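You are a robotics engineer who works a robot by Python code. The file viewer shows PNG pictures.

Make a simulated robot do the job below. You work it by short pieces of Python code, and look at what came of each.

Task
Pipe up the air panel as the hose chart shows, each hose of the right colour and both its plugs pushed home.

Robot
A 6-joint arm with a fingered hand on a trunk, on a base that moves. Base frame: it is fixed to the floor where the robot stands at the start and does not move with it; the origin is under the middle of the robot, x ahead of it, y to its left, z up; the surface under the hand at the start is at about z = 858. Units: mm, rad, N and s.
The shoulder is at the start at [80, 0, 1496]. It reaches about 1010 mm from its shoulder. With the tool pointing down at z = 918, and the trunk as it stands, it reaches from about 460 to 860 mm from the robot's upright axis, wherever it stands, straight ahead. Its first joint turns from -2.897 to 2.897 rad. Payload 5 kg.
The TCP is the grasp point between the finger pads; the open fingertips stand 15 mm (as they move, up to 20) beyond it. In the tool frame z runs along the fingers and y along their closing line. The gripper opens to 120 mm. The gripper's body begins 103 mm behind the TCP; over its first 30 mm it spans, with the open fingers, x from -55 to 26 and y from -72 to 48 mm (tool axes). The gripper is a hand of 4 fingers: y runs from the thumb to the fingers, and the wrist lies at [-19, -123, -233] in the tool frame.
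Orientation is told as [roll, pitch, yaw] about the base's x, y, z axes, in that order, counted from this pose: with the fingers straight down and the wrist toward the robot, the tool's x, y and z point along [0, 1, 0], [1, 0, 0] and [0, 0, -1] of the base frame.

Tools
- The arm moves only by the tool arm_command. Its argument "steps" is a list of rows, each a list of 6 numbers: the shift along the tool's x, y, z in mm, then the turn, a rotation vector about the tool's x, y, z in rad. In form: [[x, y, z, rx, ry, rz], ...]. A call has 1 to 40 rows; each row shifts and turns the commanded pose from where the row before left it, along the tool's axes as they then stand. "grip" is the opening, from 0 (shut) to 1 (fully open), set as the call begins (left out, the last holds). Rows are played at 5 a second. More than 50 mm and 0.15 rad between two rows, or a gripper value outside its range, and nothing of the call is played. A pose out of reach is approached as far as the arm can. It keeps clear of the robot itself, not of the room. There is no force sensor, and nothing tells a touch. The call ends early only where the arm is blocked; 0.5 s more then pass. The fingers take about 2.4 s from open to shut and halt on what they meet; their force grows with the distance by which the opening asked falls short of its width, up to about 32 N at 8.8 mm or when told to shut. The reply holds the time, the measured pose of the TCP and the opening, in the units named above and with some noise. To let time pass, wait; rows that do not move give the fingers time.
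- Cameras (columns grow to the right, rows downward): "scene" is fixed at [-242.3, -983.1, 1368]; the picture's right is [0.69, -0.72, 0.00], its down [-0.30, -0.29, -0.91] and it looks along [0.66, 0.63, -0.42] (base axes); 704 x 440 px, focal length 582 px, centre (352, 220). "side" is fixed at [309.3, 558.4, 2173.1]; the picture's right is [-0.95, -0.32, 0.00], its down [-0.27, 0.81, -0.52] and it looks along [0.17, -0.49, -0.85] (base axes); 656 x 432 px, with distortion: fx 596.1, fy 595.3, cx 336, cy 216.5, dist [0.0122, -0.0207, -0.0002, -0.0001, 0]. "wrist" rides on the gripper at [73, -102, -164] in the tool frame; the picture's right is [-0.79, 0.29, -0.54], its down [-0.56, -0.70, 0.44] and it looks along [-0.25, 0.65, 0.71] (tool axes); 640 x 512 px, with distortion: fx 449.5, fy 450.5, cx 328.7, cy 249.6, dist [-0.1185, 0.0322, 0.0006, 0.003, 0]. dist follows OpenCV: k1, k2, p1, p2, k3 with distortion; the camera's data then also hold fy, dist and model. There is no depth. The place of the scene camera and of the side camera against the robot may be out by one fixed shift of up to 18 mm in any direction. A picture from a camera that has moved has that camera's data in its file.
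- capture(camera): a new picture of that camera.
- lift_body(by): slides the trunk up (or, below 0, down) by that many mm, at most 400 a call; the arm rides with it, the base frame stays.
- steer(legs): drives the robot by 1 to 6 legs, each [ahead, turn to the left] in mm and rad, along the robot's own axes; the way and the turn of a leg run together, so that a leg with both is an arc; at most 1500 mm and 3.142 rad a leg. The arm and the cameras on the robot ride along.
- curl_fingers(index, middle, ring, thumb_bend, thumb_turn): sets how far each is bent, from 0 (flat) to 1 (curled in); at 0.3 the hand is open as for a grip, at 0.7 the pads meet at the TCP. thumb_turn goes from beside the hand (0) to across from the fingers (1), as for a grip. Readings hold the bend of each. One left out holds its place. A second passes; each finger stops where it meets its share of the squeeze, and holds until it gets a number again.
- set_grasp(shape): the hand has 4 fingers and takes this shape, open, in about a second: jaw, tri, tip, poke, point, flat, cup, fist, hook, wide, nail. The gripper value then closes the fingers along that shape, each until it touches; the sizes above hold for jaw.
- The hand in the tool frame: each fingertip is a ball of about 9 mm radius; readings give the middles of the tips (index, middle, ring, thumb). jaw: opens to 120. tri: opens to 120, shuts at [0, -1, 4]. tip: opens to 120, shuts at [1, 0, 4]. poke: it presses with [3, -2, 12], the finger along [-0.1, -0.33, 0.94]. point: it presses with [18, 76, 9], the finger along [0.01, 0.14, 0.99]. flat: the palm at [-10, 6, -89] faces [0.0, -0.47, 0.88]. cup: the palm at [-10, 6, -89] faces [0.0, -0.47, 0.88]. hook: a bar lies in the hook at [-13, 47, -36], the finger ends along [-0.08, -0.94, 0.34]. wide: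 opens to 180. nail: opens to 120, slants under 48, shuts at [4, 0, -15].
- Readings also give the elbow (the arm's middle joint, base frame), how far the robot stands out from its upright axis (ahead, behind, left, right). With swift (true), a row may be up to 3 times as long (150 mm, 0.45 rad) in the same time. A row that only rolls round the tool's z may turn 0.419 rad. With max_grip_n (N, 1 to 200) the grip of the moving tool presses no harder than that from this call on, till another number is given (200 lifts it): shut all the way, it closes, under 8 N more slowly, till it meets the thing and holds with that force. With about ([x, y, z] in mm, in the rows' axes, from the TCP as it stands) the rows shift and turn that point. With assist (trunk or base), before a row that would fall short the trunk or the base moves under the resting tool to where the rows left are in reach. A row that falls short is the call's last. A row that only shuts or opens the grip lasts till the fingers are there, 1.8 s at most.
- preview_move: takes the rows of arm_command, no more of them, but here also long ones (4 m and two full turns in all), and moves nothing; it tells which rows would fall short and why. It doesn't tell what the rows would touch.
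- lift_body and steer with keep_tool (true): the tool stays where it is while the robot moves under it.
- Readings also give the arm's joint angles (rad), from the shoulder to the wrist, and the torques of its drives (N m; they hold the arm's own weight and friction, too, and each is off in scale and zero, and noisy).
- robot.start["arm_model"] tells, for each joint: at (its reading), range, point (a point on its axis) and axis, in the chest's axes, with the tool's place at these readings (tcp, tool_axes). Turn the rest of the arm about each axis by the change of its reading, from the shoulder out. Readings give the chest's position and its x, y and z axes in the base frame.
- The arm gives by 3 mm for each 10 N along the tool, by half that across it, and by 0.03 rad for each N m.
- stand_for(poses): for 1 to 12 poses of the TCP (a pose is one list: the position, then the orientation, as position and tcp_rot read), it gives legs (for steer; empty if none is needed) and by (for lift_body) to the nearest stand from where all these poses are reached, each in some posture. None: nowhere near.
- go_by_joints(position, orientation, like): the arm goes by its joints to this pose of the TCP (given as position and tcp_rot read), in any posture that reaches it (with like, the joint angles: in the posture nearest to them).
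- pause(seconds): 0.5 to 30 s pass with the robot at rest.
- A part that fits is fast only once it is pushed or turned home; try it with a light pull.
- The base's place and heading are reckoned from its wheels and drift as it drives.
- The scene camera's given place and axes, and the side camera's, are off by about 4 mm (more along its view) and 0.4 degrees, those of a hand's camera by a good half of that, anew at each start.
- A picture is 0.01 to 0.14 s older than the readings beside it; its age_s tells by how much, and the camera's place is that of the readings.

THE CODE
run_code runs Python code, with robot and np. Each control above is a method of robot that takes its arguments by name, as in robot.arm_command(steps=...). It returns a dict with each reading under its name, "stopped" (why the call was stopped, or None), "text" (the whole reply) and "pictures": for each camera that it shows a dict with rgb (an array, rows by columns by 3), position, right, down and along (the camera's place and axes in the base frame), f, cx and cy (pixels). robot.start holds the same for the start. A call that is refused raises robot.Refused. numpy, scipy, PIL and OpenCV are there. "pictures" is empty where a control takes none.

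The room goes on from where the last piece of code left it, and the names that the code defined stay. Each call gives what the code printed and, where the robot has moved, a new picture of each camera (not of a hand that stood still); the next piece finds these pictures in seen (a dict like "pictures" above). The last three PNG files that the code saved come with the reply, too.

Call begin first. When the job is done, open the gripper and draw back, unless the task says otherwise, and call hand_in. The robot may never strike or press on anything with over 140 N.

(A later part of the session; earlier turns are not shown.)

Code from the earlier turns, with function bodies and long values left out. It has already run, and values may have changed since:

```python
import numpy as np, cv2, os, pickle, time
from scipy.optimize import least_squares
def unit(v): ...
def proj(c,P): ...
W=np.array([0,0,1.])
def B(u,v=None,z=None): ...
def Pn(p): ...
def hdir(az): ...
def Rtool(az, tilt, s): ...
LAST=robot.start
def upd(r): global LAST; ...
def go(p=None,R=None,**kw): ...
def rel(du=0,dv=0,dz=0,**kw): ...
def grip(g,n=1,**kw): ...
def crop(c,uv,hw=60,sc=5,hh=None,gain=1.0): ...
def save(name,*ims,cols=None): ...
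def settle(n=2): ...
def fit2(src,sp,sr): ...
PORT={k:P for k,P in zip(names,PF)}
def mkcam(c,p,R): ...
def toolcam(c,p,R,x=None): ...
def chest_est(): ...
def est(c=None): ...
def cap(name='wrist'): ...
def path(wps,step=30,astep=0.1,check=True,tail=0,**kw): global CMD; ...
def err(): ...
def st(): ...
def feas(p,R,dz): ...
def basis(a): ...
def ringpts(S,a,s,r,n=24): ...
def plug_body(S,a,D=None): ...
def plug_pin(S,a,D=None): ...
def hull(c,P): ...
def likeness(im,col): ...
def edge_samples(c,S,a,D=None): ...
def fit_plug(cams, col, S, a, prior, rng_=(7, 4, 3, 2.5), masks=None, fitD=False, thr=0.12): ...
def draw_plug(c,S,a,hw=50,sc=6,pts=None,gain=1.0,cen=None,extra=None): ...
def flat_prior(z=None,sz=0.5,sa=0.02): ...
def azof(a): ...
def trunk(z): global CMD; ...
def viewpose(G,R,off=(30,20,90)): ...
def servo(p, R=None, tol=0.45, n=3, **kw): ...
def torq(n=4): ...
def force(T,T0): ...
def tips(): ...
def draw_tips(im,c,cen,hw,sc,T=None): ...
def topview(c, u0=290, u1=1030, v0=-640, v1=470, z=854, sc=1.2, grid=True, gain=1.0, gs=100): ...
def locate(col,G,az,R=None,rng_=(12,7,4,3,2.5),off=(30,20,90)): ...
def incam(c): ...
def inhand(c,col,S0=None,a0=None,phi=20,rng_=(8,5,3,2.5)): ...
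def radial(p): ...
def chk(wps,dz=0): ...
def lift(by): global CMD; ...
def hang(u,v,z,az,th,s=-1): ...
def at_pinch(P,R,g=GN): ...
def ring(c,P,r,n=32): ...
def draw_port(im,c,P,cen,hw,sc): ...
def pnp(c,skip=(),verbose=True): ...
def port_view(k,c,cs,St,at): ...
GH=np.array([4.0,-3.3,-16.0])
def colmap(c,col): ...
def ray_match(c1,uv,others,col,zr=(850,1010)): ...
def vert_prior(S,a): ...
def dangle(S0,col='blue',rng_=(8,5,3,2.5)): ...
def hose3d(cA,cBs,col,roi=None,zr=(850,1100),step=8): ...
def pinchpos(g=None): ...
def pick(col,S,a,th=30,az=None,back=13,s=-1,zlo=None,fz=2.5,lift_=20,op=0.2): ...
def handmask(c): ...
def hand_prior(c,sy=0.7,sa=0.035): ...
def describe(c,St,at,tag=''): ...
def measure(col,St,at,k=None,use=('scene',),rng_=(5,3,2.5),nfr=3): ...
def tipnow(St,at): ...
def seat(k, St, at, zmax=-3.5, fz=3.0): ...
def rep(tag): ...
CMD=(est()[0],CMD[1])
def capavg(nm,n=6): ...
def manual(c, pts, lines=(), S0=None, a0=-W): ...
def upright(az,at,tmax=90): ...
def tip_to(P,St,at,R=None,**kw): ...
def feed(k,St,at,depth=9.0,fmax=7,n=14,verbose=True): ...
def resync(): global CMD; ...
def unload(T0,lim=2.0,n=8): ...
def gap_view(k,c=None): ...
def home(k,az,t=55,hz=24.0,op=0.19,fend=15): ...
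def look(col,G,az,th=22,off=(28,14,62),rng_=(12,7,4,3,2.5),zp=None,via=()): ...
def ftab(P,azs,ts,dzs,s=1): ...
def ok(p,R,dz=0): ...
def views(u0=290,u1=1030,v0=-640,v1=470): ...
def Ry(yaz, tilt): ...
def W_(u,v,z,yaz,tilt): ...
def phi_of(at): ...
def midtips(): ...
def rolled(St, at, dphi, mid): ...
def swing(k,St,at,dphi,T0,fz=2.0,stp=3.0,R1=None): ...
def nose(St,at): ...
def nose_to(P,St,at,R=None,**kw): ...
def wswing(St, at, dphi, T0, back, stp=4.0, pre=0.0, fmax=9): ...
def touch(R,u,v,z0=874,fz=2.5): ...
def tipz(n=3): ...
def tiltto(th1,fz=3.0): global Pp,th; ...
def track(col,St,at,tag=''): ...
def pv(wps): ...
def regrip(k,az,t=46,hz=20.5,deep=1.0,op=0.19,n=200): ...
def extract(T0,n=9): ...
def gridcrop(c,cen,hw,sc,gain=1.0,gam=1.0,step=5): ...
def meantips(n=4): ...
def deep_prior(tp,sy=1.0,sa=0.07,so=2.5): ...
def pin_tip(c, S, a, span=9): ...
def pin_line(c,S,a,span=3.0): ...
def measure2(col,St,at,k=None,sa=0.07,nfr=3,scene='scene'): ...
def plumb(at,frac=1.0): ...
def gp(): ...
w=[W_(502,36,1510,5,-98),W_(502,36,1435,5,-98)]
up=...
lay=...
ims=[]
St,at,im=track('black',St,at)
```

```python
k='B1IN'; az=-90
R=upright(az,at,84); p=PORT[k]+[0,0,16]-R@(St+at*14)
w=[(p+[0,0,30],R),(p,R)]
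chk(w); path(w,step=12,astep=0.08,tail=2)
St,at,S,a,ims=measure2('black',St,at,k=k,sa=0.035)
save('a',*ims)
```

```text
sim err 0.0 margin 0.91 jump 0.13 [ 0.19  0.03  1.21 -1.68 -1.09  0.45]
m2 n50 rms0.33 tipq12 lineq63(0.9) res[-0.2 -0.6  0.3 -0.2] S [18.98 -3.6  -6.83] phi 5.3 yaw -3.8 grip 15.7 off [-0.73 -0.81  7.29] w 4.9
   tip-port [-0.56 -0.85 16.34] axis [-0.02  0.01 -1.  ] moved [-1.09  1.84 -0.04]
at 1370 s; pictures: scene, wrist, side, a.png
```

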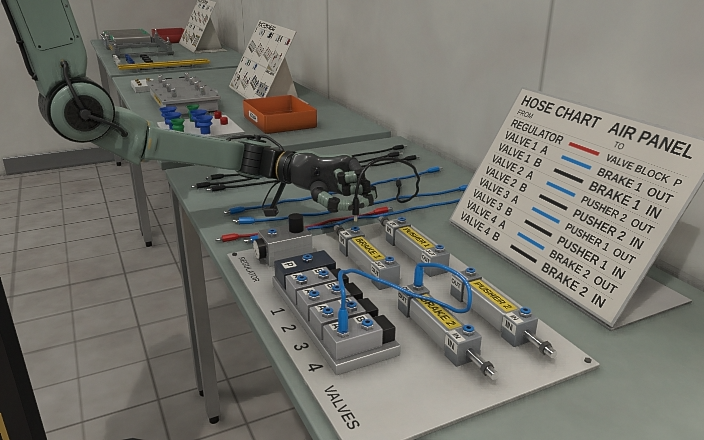

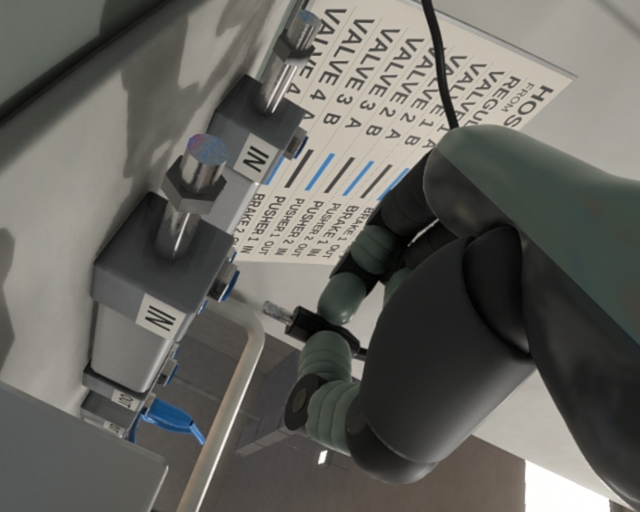

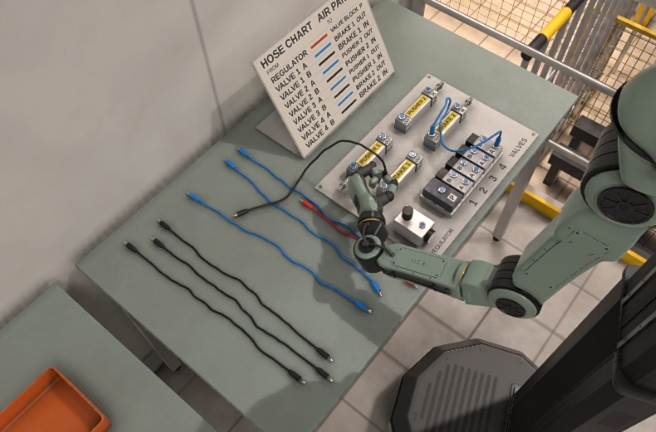

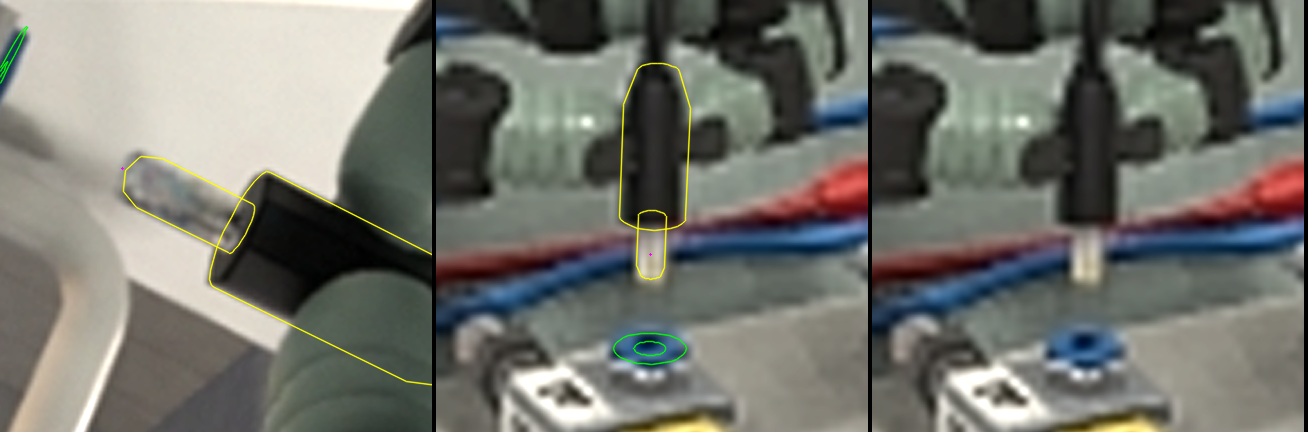

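```python
tip_to(PORT[k]+[0,0,4.5],St,at,step=5,tail=1)
z,f,T0=feed(k,St,at,depth=7.5,fmax=5.5,n=10)
cs=capavg('scene',4); p,R=est(); S=p+R@St; a=R@at; cen=proj(cs,S)[0]
save('a',gap_view(k),crop(cs,cen,24,9,gain=1.4))
```

```text
feed z:F 3.3:-0.3 1.5:-0.6 -0.9:-0.7 -2.1:0.2 -4.5:0.7 -4.8:2.5 -6.9:2.3 -7.5:3.3 -8.7:5.1 last F [-0.78 -1.97  5.07] xy [ 0.21 -0.6 ]
at 1383 s; pictures: scene, wrist, side, a.png
```

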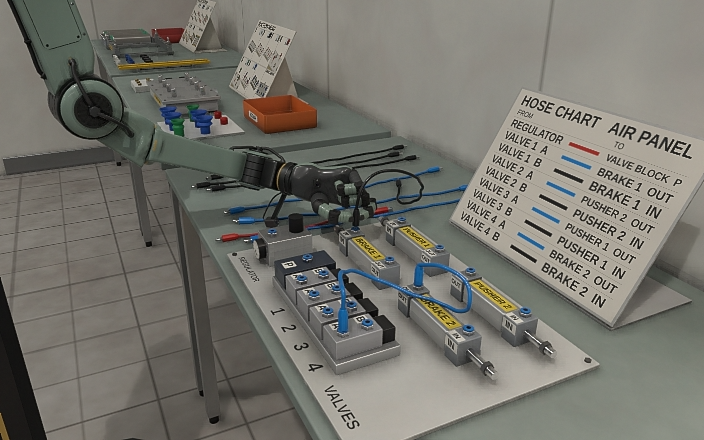

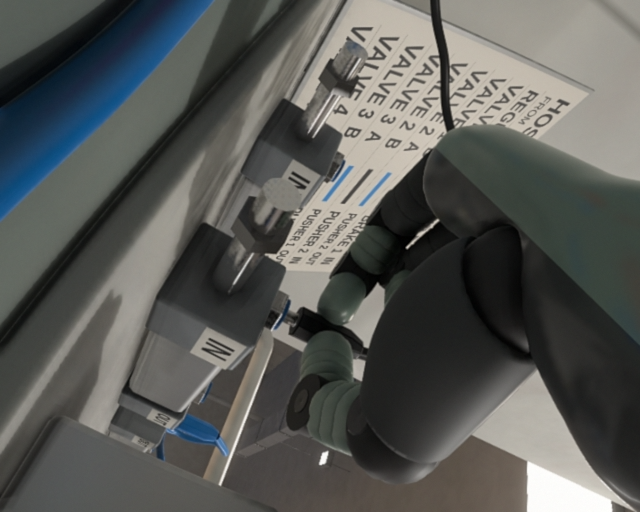

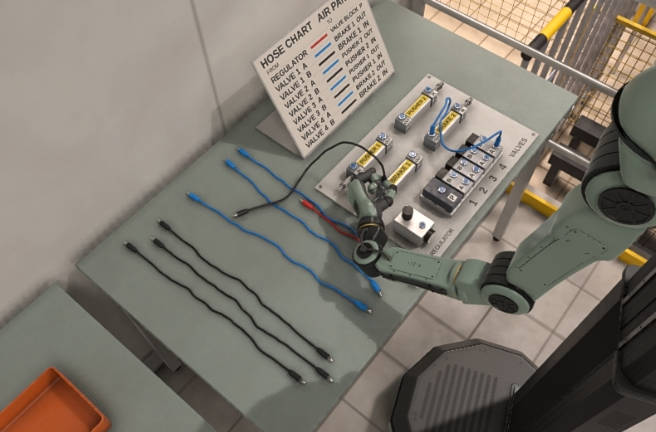

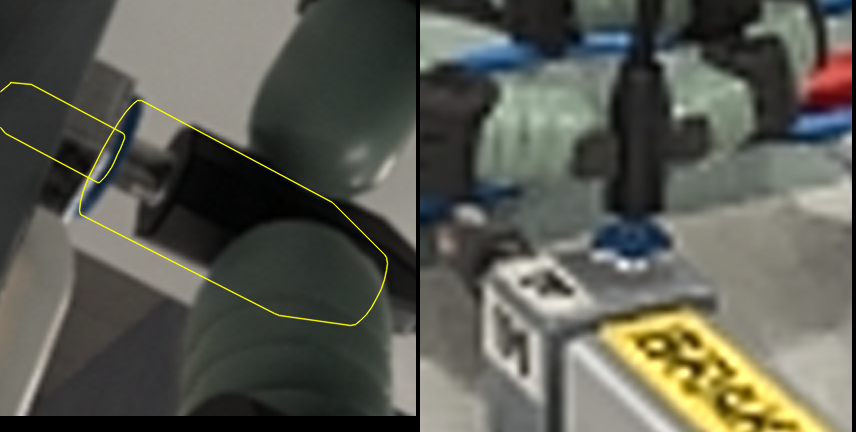

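```python
GT=np.array([0,-0.8,4.0])
src='''
def standing(k,col,gap=5.0,c=None):
    c=c or pnp(cap(),skip=(k,),verbose=False); P=PORT[k]
    def pr(S,a):
        Q=S+a*((P[2]-3-S[2])/a[2]); return np.r_[(Q-P)[:2]/0.4,a[:2]/0.04]
    S,a,inf=fit_plug([c],col,P+[0,0,gap],-W,pr,rng_=(7,4,2.5))
    print('standing %s gap %.1f lean'%(k,S[2]-P[2]),Pn(a)[:2].round(3),'n',inf['n'],'rms',inf['rms'])
    return S,a,draw_plug(c,S,a,52,4,inf['pts'][0],cen=proj(c,P+[0,0,14])[0],gain=1.6 if col=='black' else 1)
def back_off(az,t=55,d=75,up=45):
    resync(); go(CMD[0]-hdir(az)*22+[0,0,4],step=8,check=False)
    P=pinchpos(GH)-hdir(az)*(d-22)+[0,0,up]; go(*at_pinch(P,Rtool(az,t,1),GH),step=15,astep=0.09)
'''
open('lib30.py','w').write(src); exec(src)
unload(T0); grip(0.2,max_grip_n=200); settle(1)
back_off(az)
upd(robot.set_grasp(shape='tri')); grip(0.2,max_grip_n=200)
R=Rtool(az,55,1); P=PORT[k]+[0,0,18.5]
go(P-hdir(az)*34+[0,0,12]-R@GT,R,step=12,tail=2)
S,a,im=standing(k,'black',6); save('a',im)
```

```text
standing B1IN gap 6.8 lean [-0.04 -0.02] n 40 rms 0.71
at 1394 s; pictures: scene, wrist, side, a.png
```

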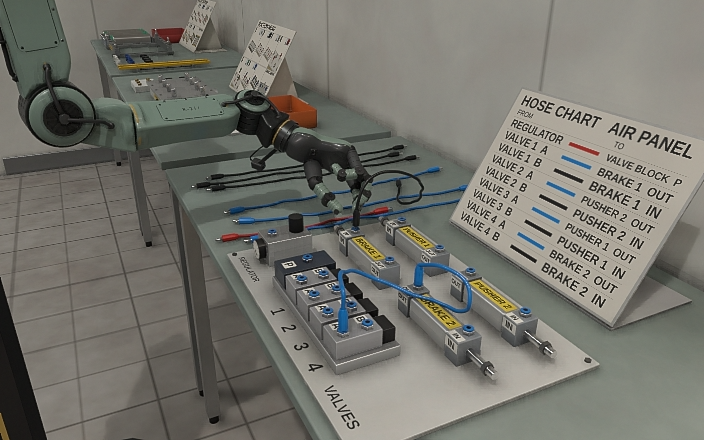

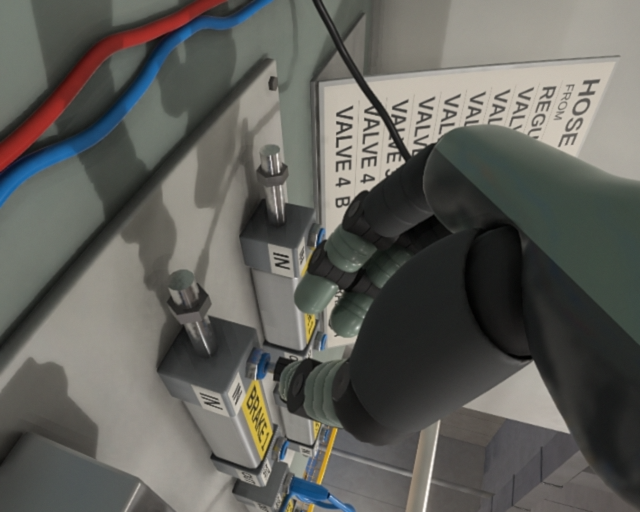

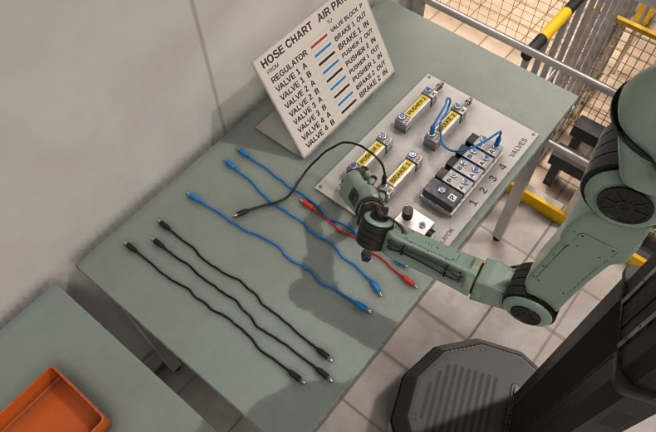

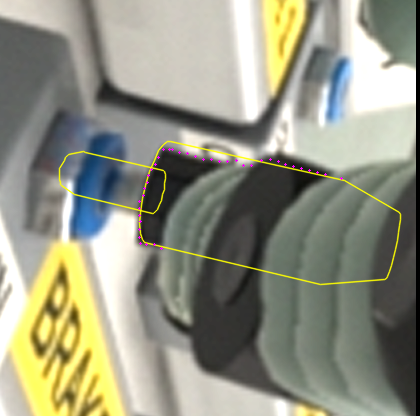

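```python
gap=6.6; P=PORT[k]+[0,0,gap+12.5]
go(P-hdir(az)*12+[0,0,2]-R@GT,R,step=8); print(servo(P-R@GT,R,step=5)); T0=torq(4)
ims=[gap_view(k)]
grip(0,max_grip_n=8); settle(2); print(LAST['gripper_width'],LAST['fingertips'],force(torq(2),T0))
c=pnp(cap(),skip=(k,)); p,R=c['est']; St,at=R.T@(PORT[k]+[0,0,gap]-p),R.T@(-W); print(St,at)
cs=capavg('scene',3)
ims+=[draw_plug(c,p+R@St,R@at,52,4,gain=1.5),crop(cs,proj(cs,P)[0],24,9,gain=1.5)]
save('a',*ims)
```

```text
[-0.03  0.19 -0.99]
9.1 [[10.6, 12.1, 4.9], [-10.8, 12.7, 4.7], [-32.6, -5.8, -78.6], [-0.6, -15.2, 2.8]] [-1.09  0.5  -1.17]
pnp: none
[ 9.67 -0.69 10.73] [0.82 0.   0.58]
at 1403 s; pictures: scene, wrist, side, a.png
```

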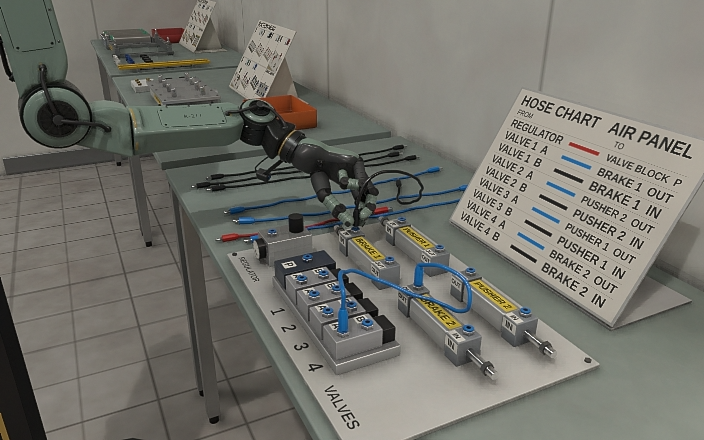

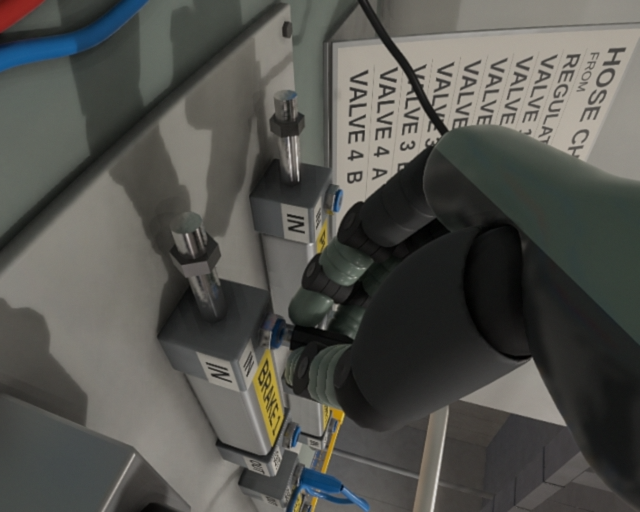

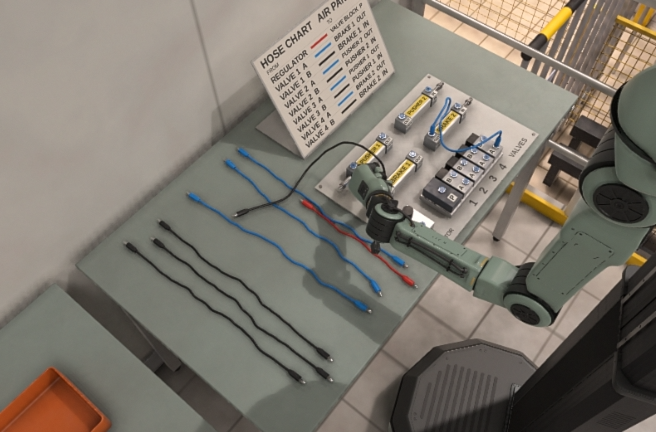

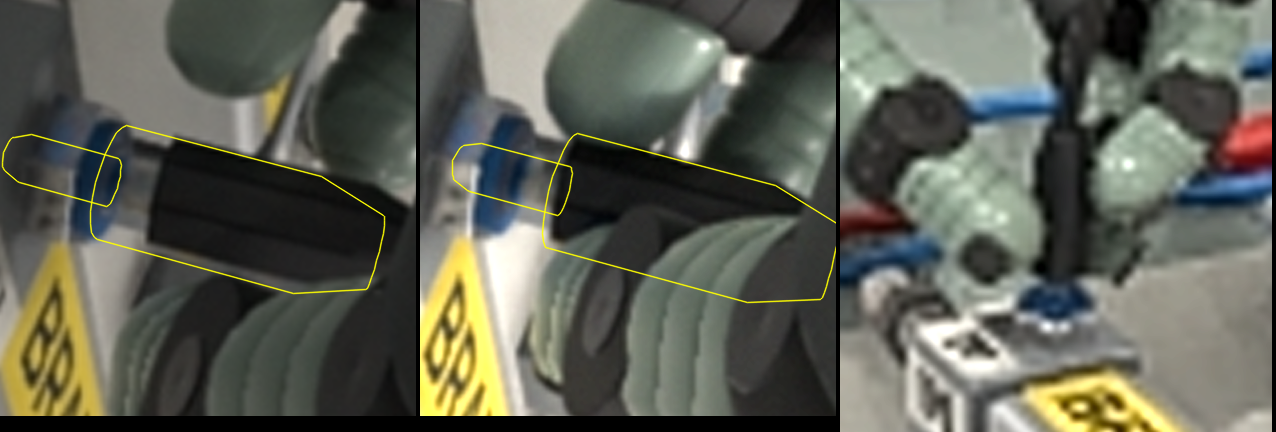

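```python
ct=lambda c:incam(c)
def handview(St,at,c=None,gain=1.5):
    c=c or cap(); return draw_plug(incam(c),St,at,44,4,cen=(300,338),gain=gain)
ims=[handview(St,at)]
f=extract(T0,7); rel(dz=12,step=6,check=False,tail=1); ims.append(handview(St,at)); print(LAST['fingertips'])
rel(du=-40,dv=-30,dz=50,step=15); go(CMD[0]+B(40,30,-50),step=15,tail=25); ims.append(handview(St,at)); print(LAST['fingertips'],LAST['time'])
cs=capavg('scene',5); p,R=est(); S=p+R@St; a=R@at; cen=proj(cs,S)[0]
ims+=[draw_port(draw_plug(cs,S,a,22,8,cen=cen,gain=1.5),cs,PORT[k],cen,22,8),crop(cs,cen,22,8,gain=1.5)]
save('a',*ims)
```

```text
out 0.5:-2.9 2.8:-3.6 5.0:-0.6 6.0:-1.2 8.8:-1.0 9.7:-0.2 12.6:-0.8
[[10.6, 12.1, 4.9], [-10.9, 12.5, 3.4], [-32.6, -5.8, -78.6], [0.0, -14.6, 4.2]]
[[11.9, 10.9, 5.1], [-10.7, 12.9, 5.6], [-32.6, -5.8, -78.6], [0.0, -14.6, 4.2]] 1419.1
at 1419 s; pictures: scene, wrist, side, a.png
```

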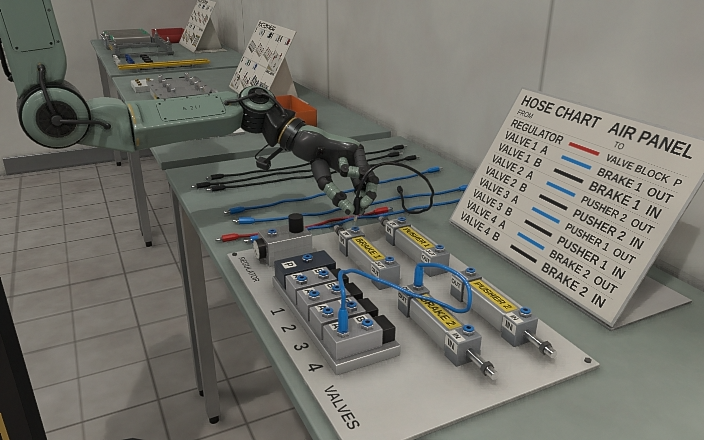

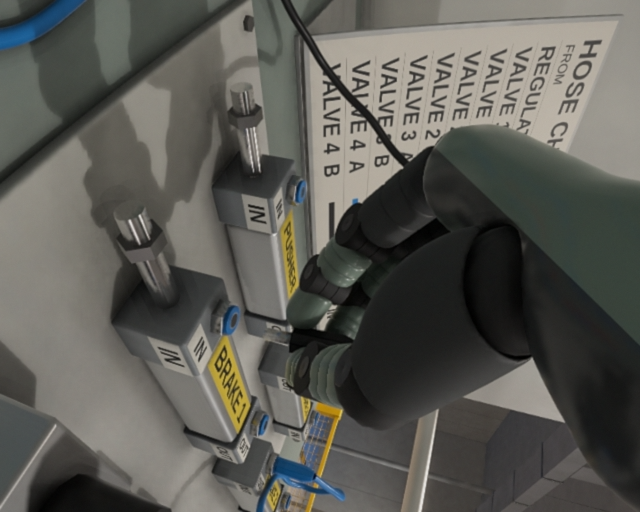

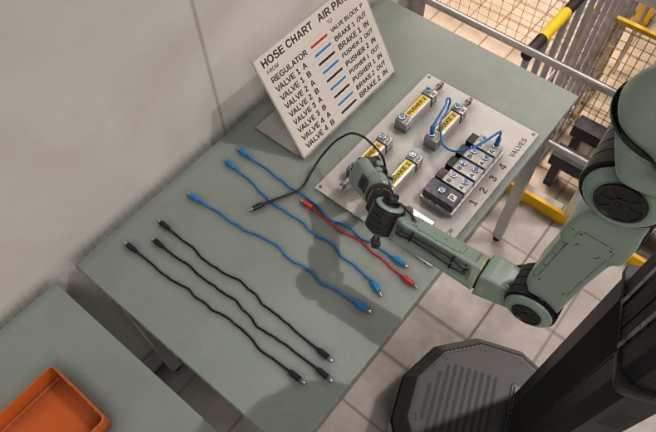

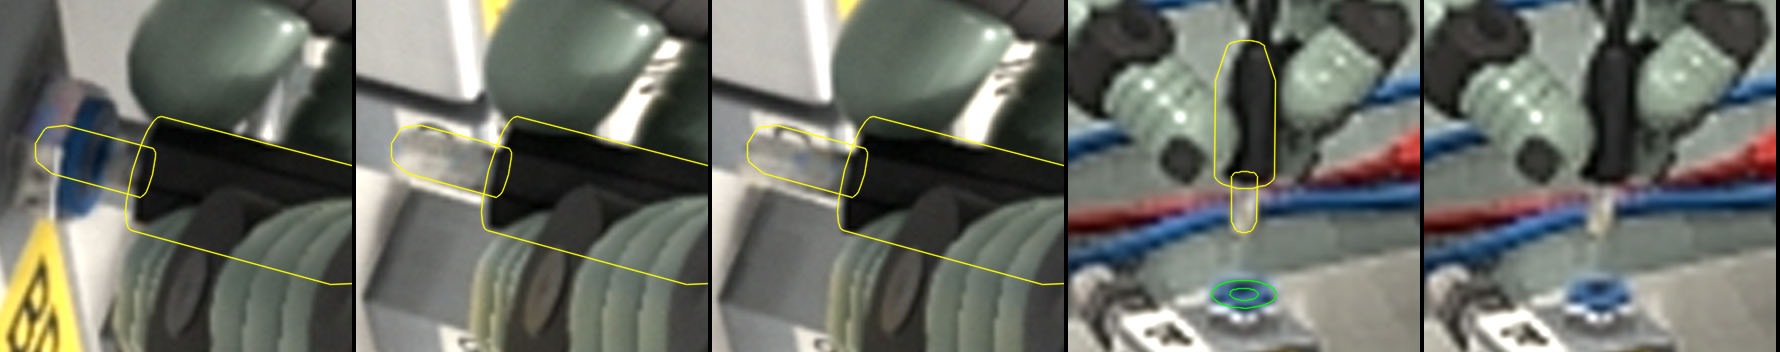

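```python
tip_to(PORT[k]+[0,0,4.5],St,at,step=5,tail=1)
z,f,T0=feed(k,St,at,depth=7.5,fmax=5.5,n=10)
ims=[handview(St,at)]
if z<-6:
    unload(T0); grip(0.2,max_grip_n=200); settle(1); ims.append(gap_view(k))
    resync(); go(CMD[0]-hdir(az)*25+[0,0,8],step=8,check=False); go(CMD[0]-hdir(az)*50+[0,0,60],step=15)
    upd(robot.set_grasp(shape='nail')); grip(0.2,max_grip_n=200)
save('a',*ims)
cd=capavg('side',2); save('b',topview(cd,560,960,-200,250,z=856,sc=2,gs=50))
```

```text
feed z:F 3.1:-0.7 1.2:0.8 -0.2:-0.2 -2.0:0.7 -3.0:0.9 -4.1:2.5 -4.8:4.0 -5.7:5.3 -7.0:4.7 -7.8:6.1 last F [1.09 1.91 6.09] xy [1.18 0.84]
at 1443 s; pictures: scene, wrist, side, a.png, b.png
```

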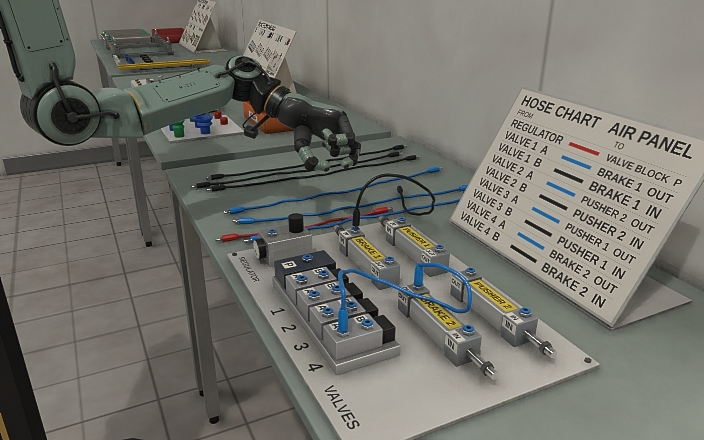

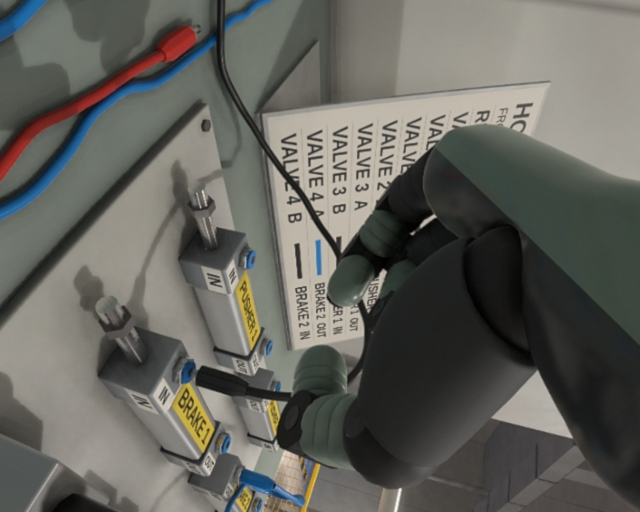

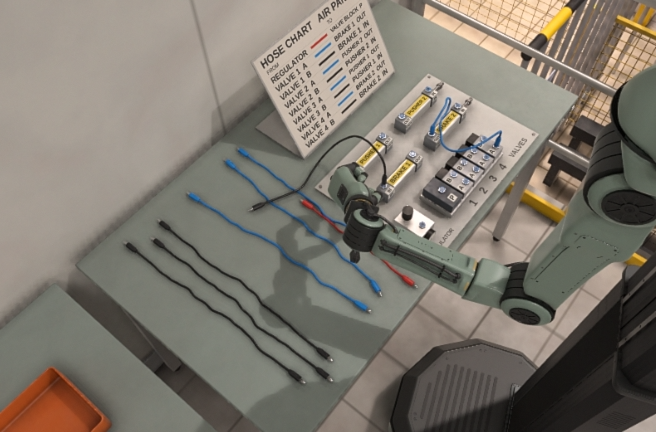

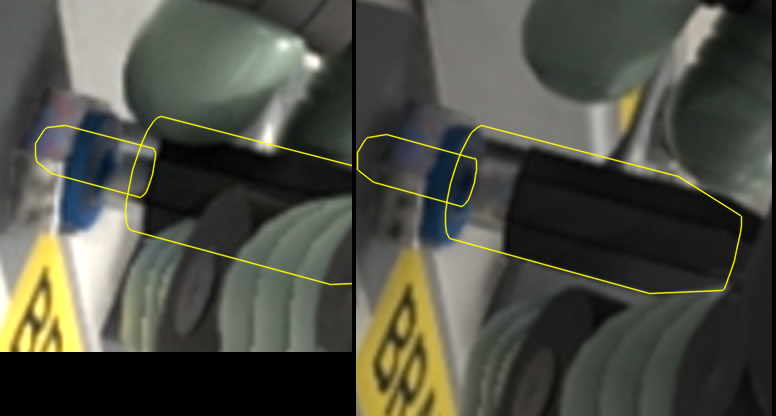

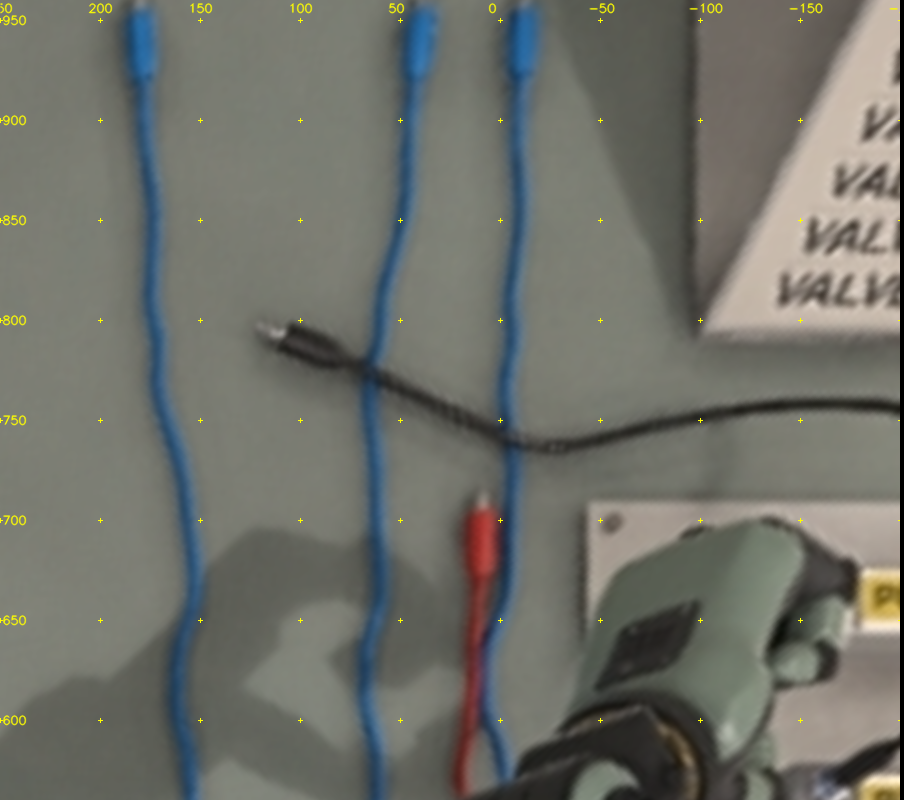

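```python
G=B(788,97,857)
for dz in (0,-60,-120): print(dz,ok(*at_pinch(G+[0,0,4],Rtool(68,12,-1)),dz),ok(*at_pinch(PORT['P1IN']+[0,0,22],Rtool(-90,84,1),GH),dz),ok(*at_pinch(PORT['P1IN']+[0,0,22],Rtool(-75,84,1),GH),dz))
S,a,im,c=look('black',G,68,th=12,via=[W_(680,60,1030,-10,15)])
save('a',im)
```

```text
0 0.77 0.95 --
-60 1.03 0.98 1.13
-120 0.91 0.96 0.94
sim err 0.0 margin 0.32 jump 0.36 [ 0.26  0.71  0.36 -0.31 -0.43  0.79]
plug [792.98 110.2  856.39] 66.9 72 72 0.32
at 1447 s; pictures: scene, wrist, side, a.png
```

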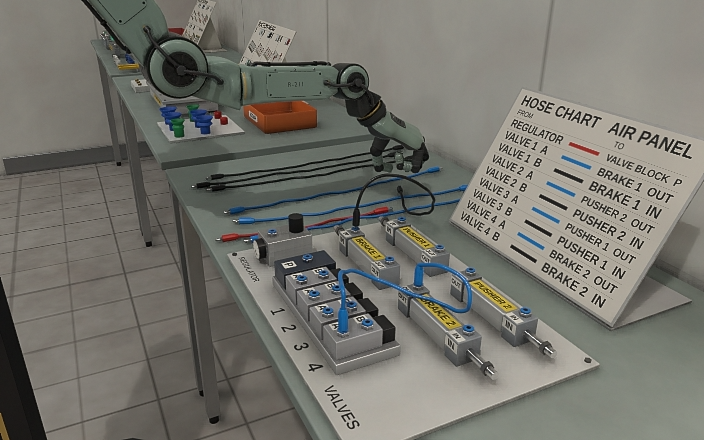

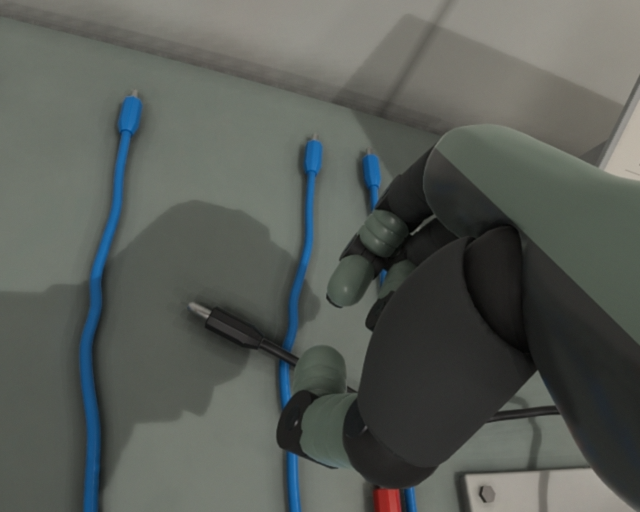

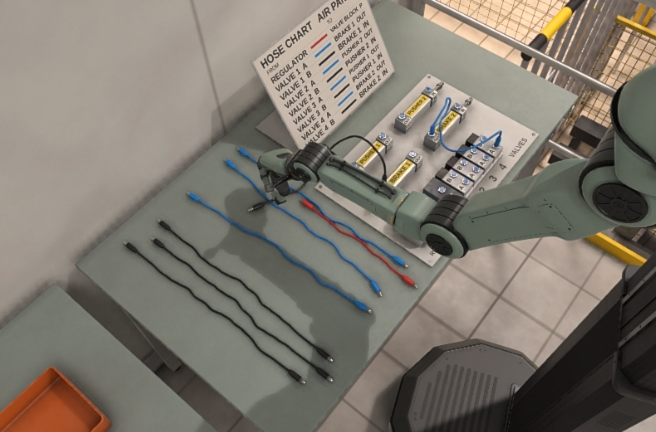

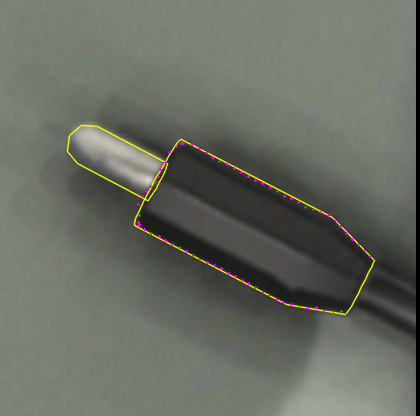

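```python
trunk(1480)
ims=pick('black',S,a,th=20,back=15.5)
grip(0,max_grip_n=12)
St,at=rolled(np.array([18.5,-2.7,-9.0]),np.array([1,-0.035,0.]),15,midtips())
St,at,im=track('black',St,at); ims.append(im)
w=[W_(730,90,930,-10,-20),W_(650,70,965,5,-15),W_(620,40,990,12,20),W_(620,0,995,12,55),W_(635,-50,990,8,78)]
chk(w); path(w,step=18,astep=0.09,tail=1)
St,at,im=track('black',St,at); ims.append(im); save('a',*ims)
```

```text
down: pinch-plug [ 0.3  -0.42  4.03] F [-0.44  0.63  3.5 ]
w 8.9 F [1.28 0.96 0.74]
 t1463.4 n51 rms0.36 S [16.58 -2.12 -7.51] phi 17.2 yaw -1.5 grip 14.0 off [-1.13 -0.1   3.64] w 7.2
sim err 0.0 margin 0.66 jump 0.15 [ 0.09  0.12  1.49 -1.36 -1.05 -0.02]
 t1469.9 n51 rms0.54 S [16.83 -2.34 -8.87] phi 8.6 yaw -1.6 grip 13.2 off [-0.69 -0.12  4.52] w 6.5
at 1471 s; pictures: scene, wrist, side, a.png
```

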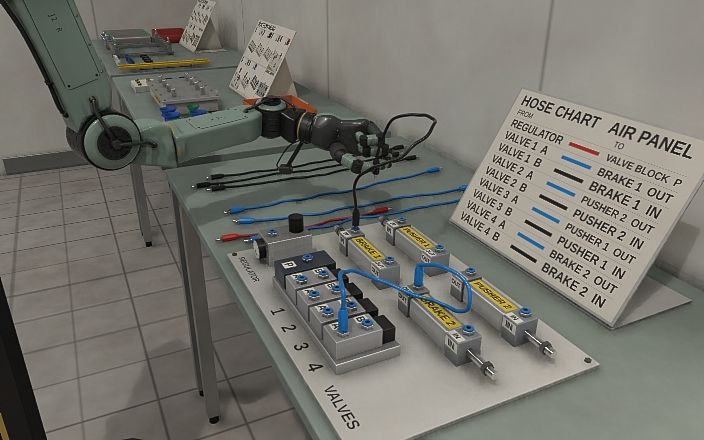

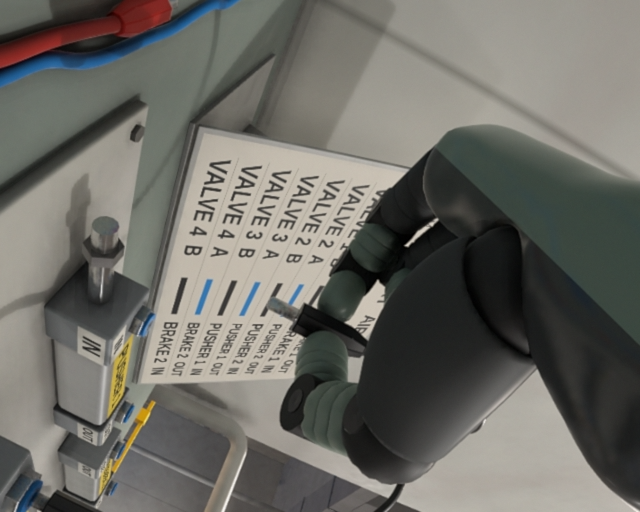

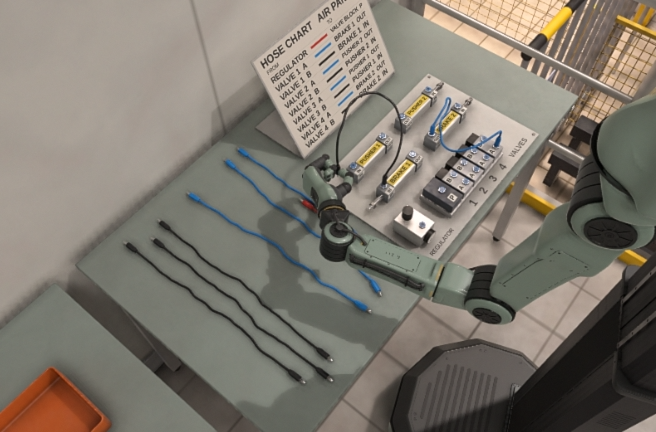

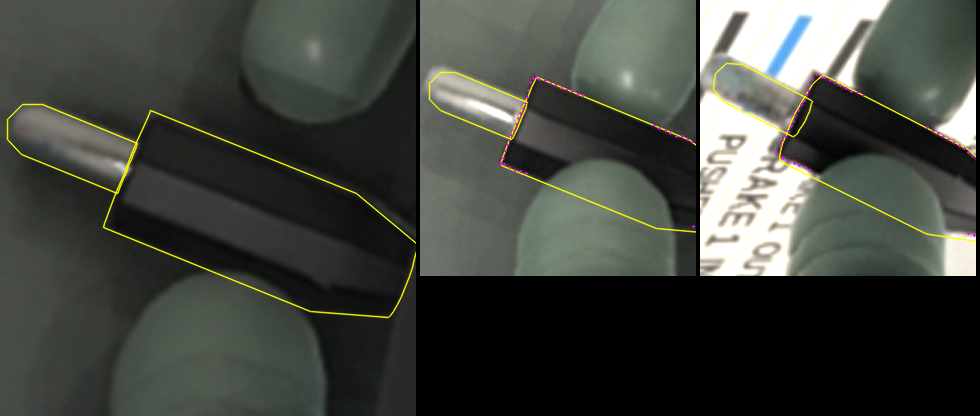

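```python
k='P1IN'; az=-85
R=upright(az,at,84); p=PORT[k]+[0,0,14]-R@(St+at*14)
w=[(p+[0,0,25],R),(p,R)]
chk(w); path(w,step=14,astep=0.08,tail=2)
St,at,S,a,ims=measure2('black',St,at,k=k,sa=0.035)
save('a',*ims)
```

```text
sim err 0.0 margin 1.00 jump 0.10 [ 0.26  0.17  1.26 -1.55 -0.92  0.22]
m2 n50 rms0.61 tipq41 lineq28(1.9) res[-1.6  0.3 -2.8 -0.9] S [18.5  -3.74 -8.74] phi 16.8 yaw -2.0 grip 15.5 off [-0.6  -1.55  1.79] w 6.7
   tip-port [-1.56 -2.03 10.34] axis [ 0.01 -0.14 -0.99] moved [-2.    2.1  -2.52]
at 1476 s; pictures: scene, wrist, side, a.png
```

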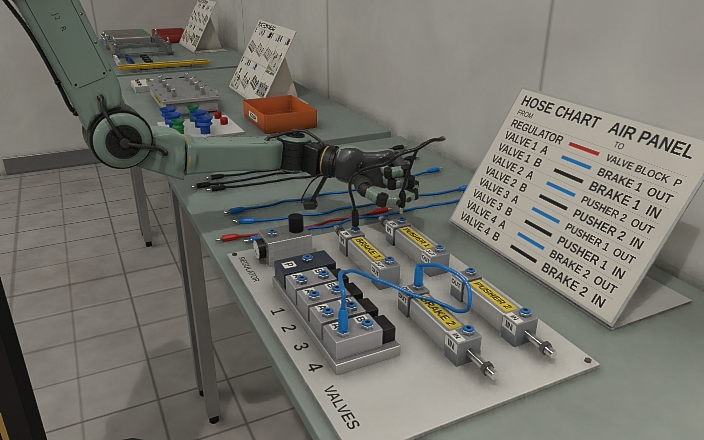

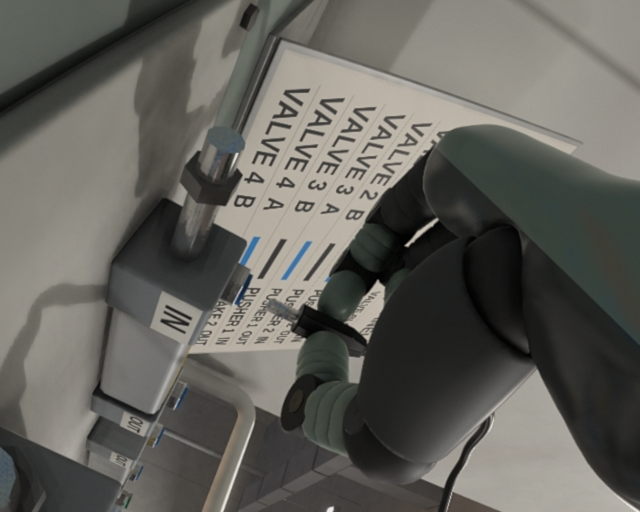

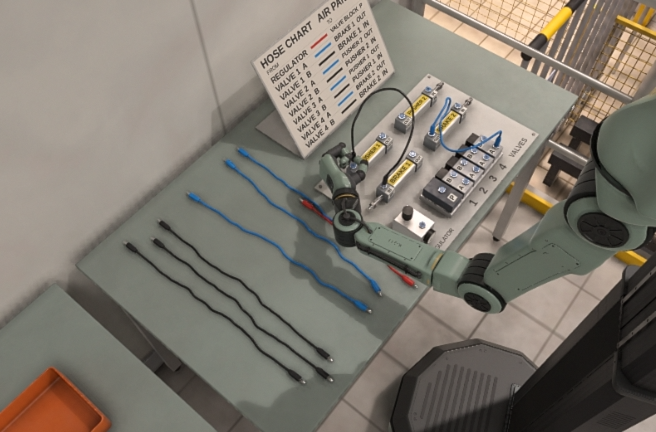

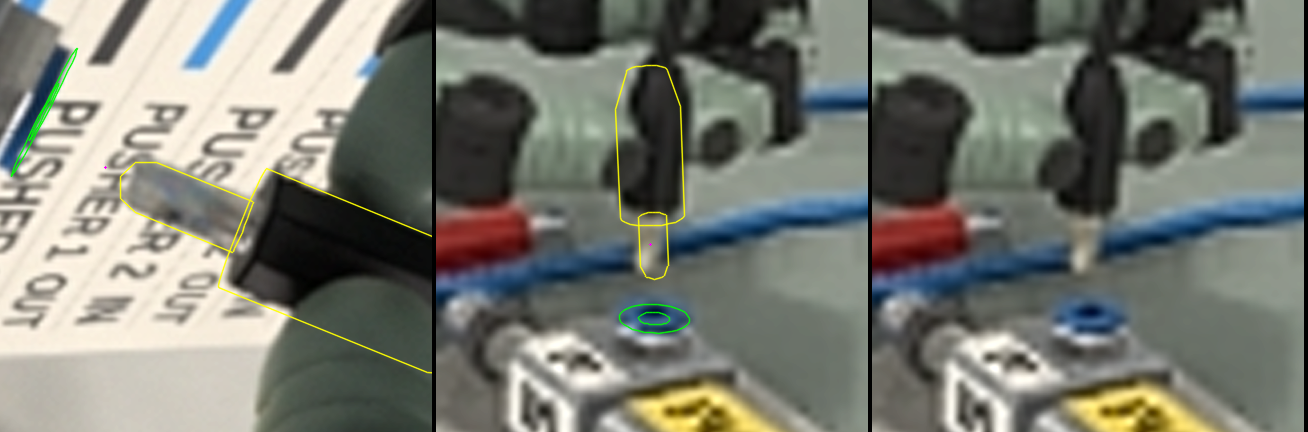

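```python
src='''
def measure3(col,St,at,k=None,nfr=4,off0=5.3,show=True):
    c=pnp(cap(),verbose=False); p,R=c['est']; pr,mid=hand_prior(c); m=handmask(c); ct=incam(c); best=None
    for d in (0,-12,12):
        S0,a0=rolled(St,at,d,mid); S1,a1,inf=fit_plug([ct],col,S0,a0,pr,rng_=(6,4,2.5),masks=[m]); sc=inf['n']/(0.3+inf['rms'])
        if best is None or sc>best[0]: best=(sc,S1,a1,inf)
    _,St,at,inf=best; S,a=p+R@St,R@at; S1=S+a*14
    cs=capavg('scene',nfr); L,nn,ql,o=pin_line(cs,S,a,3.5); wl=(ql>9)/0.35
    A=proj(c,[S-a*2,S-a*22]); d=unit(A[0]-A[1]); n2=np.array([-d[1],d[0]]); Sp=proj(c,S)[0]; e1,e2=basis(a); n=unit([0.06,1,0.09])
    def un(x): return S+x[:3],unit(a+e1*x[3]+e2*x[4])
    def res(x):
        S_,a_=un(x); Q=proj(c,[S_-a_*2,S_-a_*22,S_]); s_,t_=R.T@(S_-p),R.T@a_; g=s_+t_*((mid-s_)@t_)-mid
        return np.r_[(Q[:2]-A)@n2/0.35,(Q[2]-Sp)@d/1.5,(proj(cs,S_+a_*8)[0]-L)@nn*wl,(g@n+0.3)/0.8,(g@unit(np.cross(t_,n))-off0)/2.0,(t_[1]+0.04)/0.05]
    s=least_squares(res,np.zeros(5)); S,a=un(s.x); St,at=R.T@(S-p),R.T@a
    describe(c,St,at,'m3 n%d rms%.2f lineq%.0f(%.1f) res%s'%(inf['n'],inf['rms'],ql,o,s.fun[3:].round(1)))
    cen=proj(c,S+a*3)[0]; ims=[draw_plug(c,S,a,54,4,inf['pts'][0],cen=cen,gain=1.4 if col=='black' else 1)]
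    if k: draw_port(ims[0],c,PORT[k],cen,54,4); print('   tip-port',Pn(S+a*14-PORT[k]),'axis',Pn(a),'moved',Pn(S+a*14-S1))
    cen=proj(cs,S)[0]; im=draw_plug(cs,S,a,24,9,[L],cen=cen,gain=1.4)
    if k: draw_port(im,cs,PORT[k],cen,24,9)
    return St,at,S,a,ims+[im,crop(cs,cen,24,9,gain=1.4)]
'''
open('lib31.py','w').write(src); exec(src)
St,at=np.array([17.5,-2.6,-9.5]),unit([1,-0.03,0.08])
St,at,S,a,ims=measure3('black',St,at,k=k)
save('a',*ims)
```

```text
m3 n47 rms0.55 lineq32(0.8) res[-0.1  0.1 -0.5 -0.2] S [16.49 -2.9  -9.7 ] phi 4.8 yaw -3.0 grip 12.7 off [-0.39 -0.58  4.25] w 6.7
   tip-port [-1.35  1.55 12.42] axis [-0.03  0.07 -1.  ] moved [-1.08  1.48 -0.2 ]
at 1476 s; pictures: a.png
```

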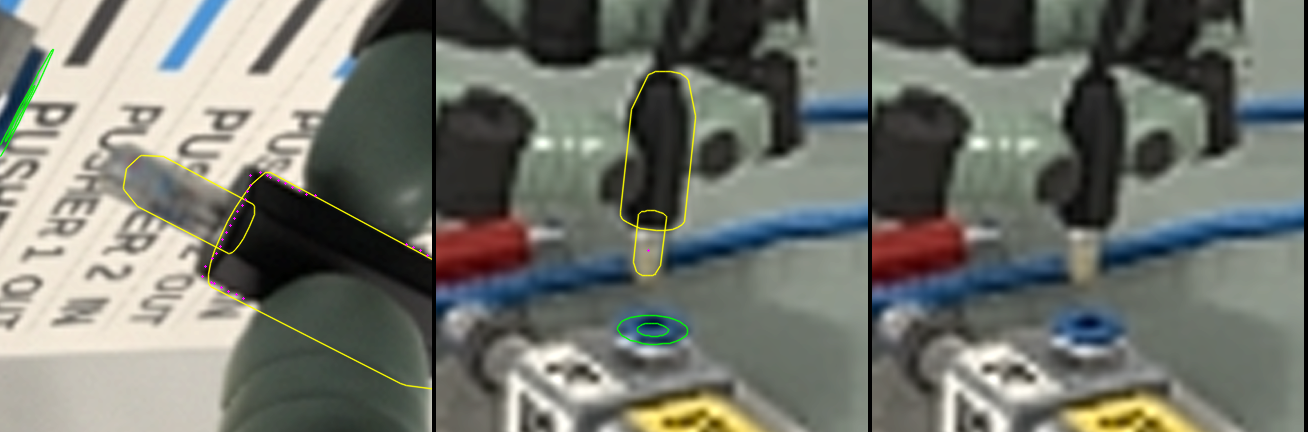

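```python
St=St+at*1.5
tip_to(PORT[k]+[0,0,4.5],St,at,plumb(at,0.55),step=5,astep=0.05,tail=1)
z,f,T0=feed(k,St,at,depth=7.5,fmax=5.5,n=11)
cs=capavg('scene',4); p,R=est(); S=p+R@St; a=R@at; cen=proj(cs,S)[0]
save('a',np.clip(gap_view(k)*1.4,0,255).astype(np.uint8),crop(cs,cen,24,9,gain=1.4))
```

```text
feed z:F 2.5:0.1 1.5:-0.1 -0.5:0.5 -2.1:0.9 -2.2:1.5 -3.7:3.6 -4.6:4.4 -7.0:3.1 -7.1:5.7 last F [-0.06  1.95  5.68] xy [-0.67  0.59]
at 1494 s; pictures: scene, wrist, side, a.png
```

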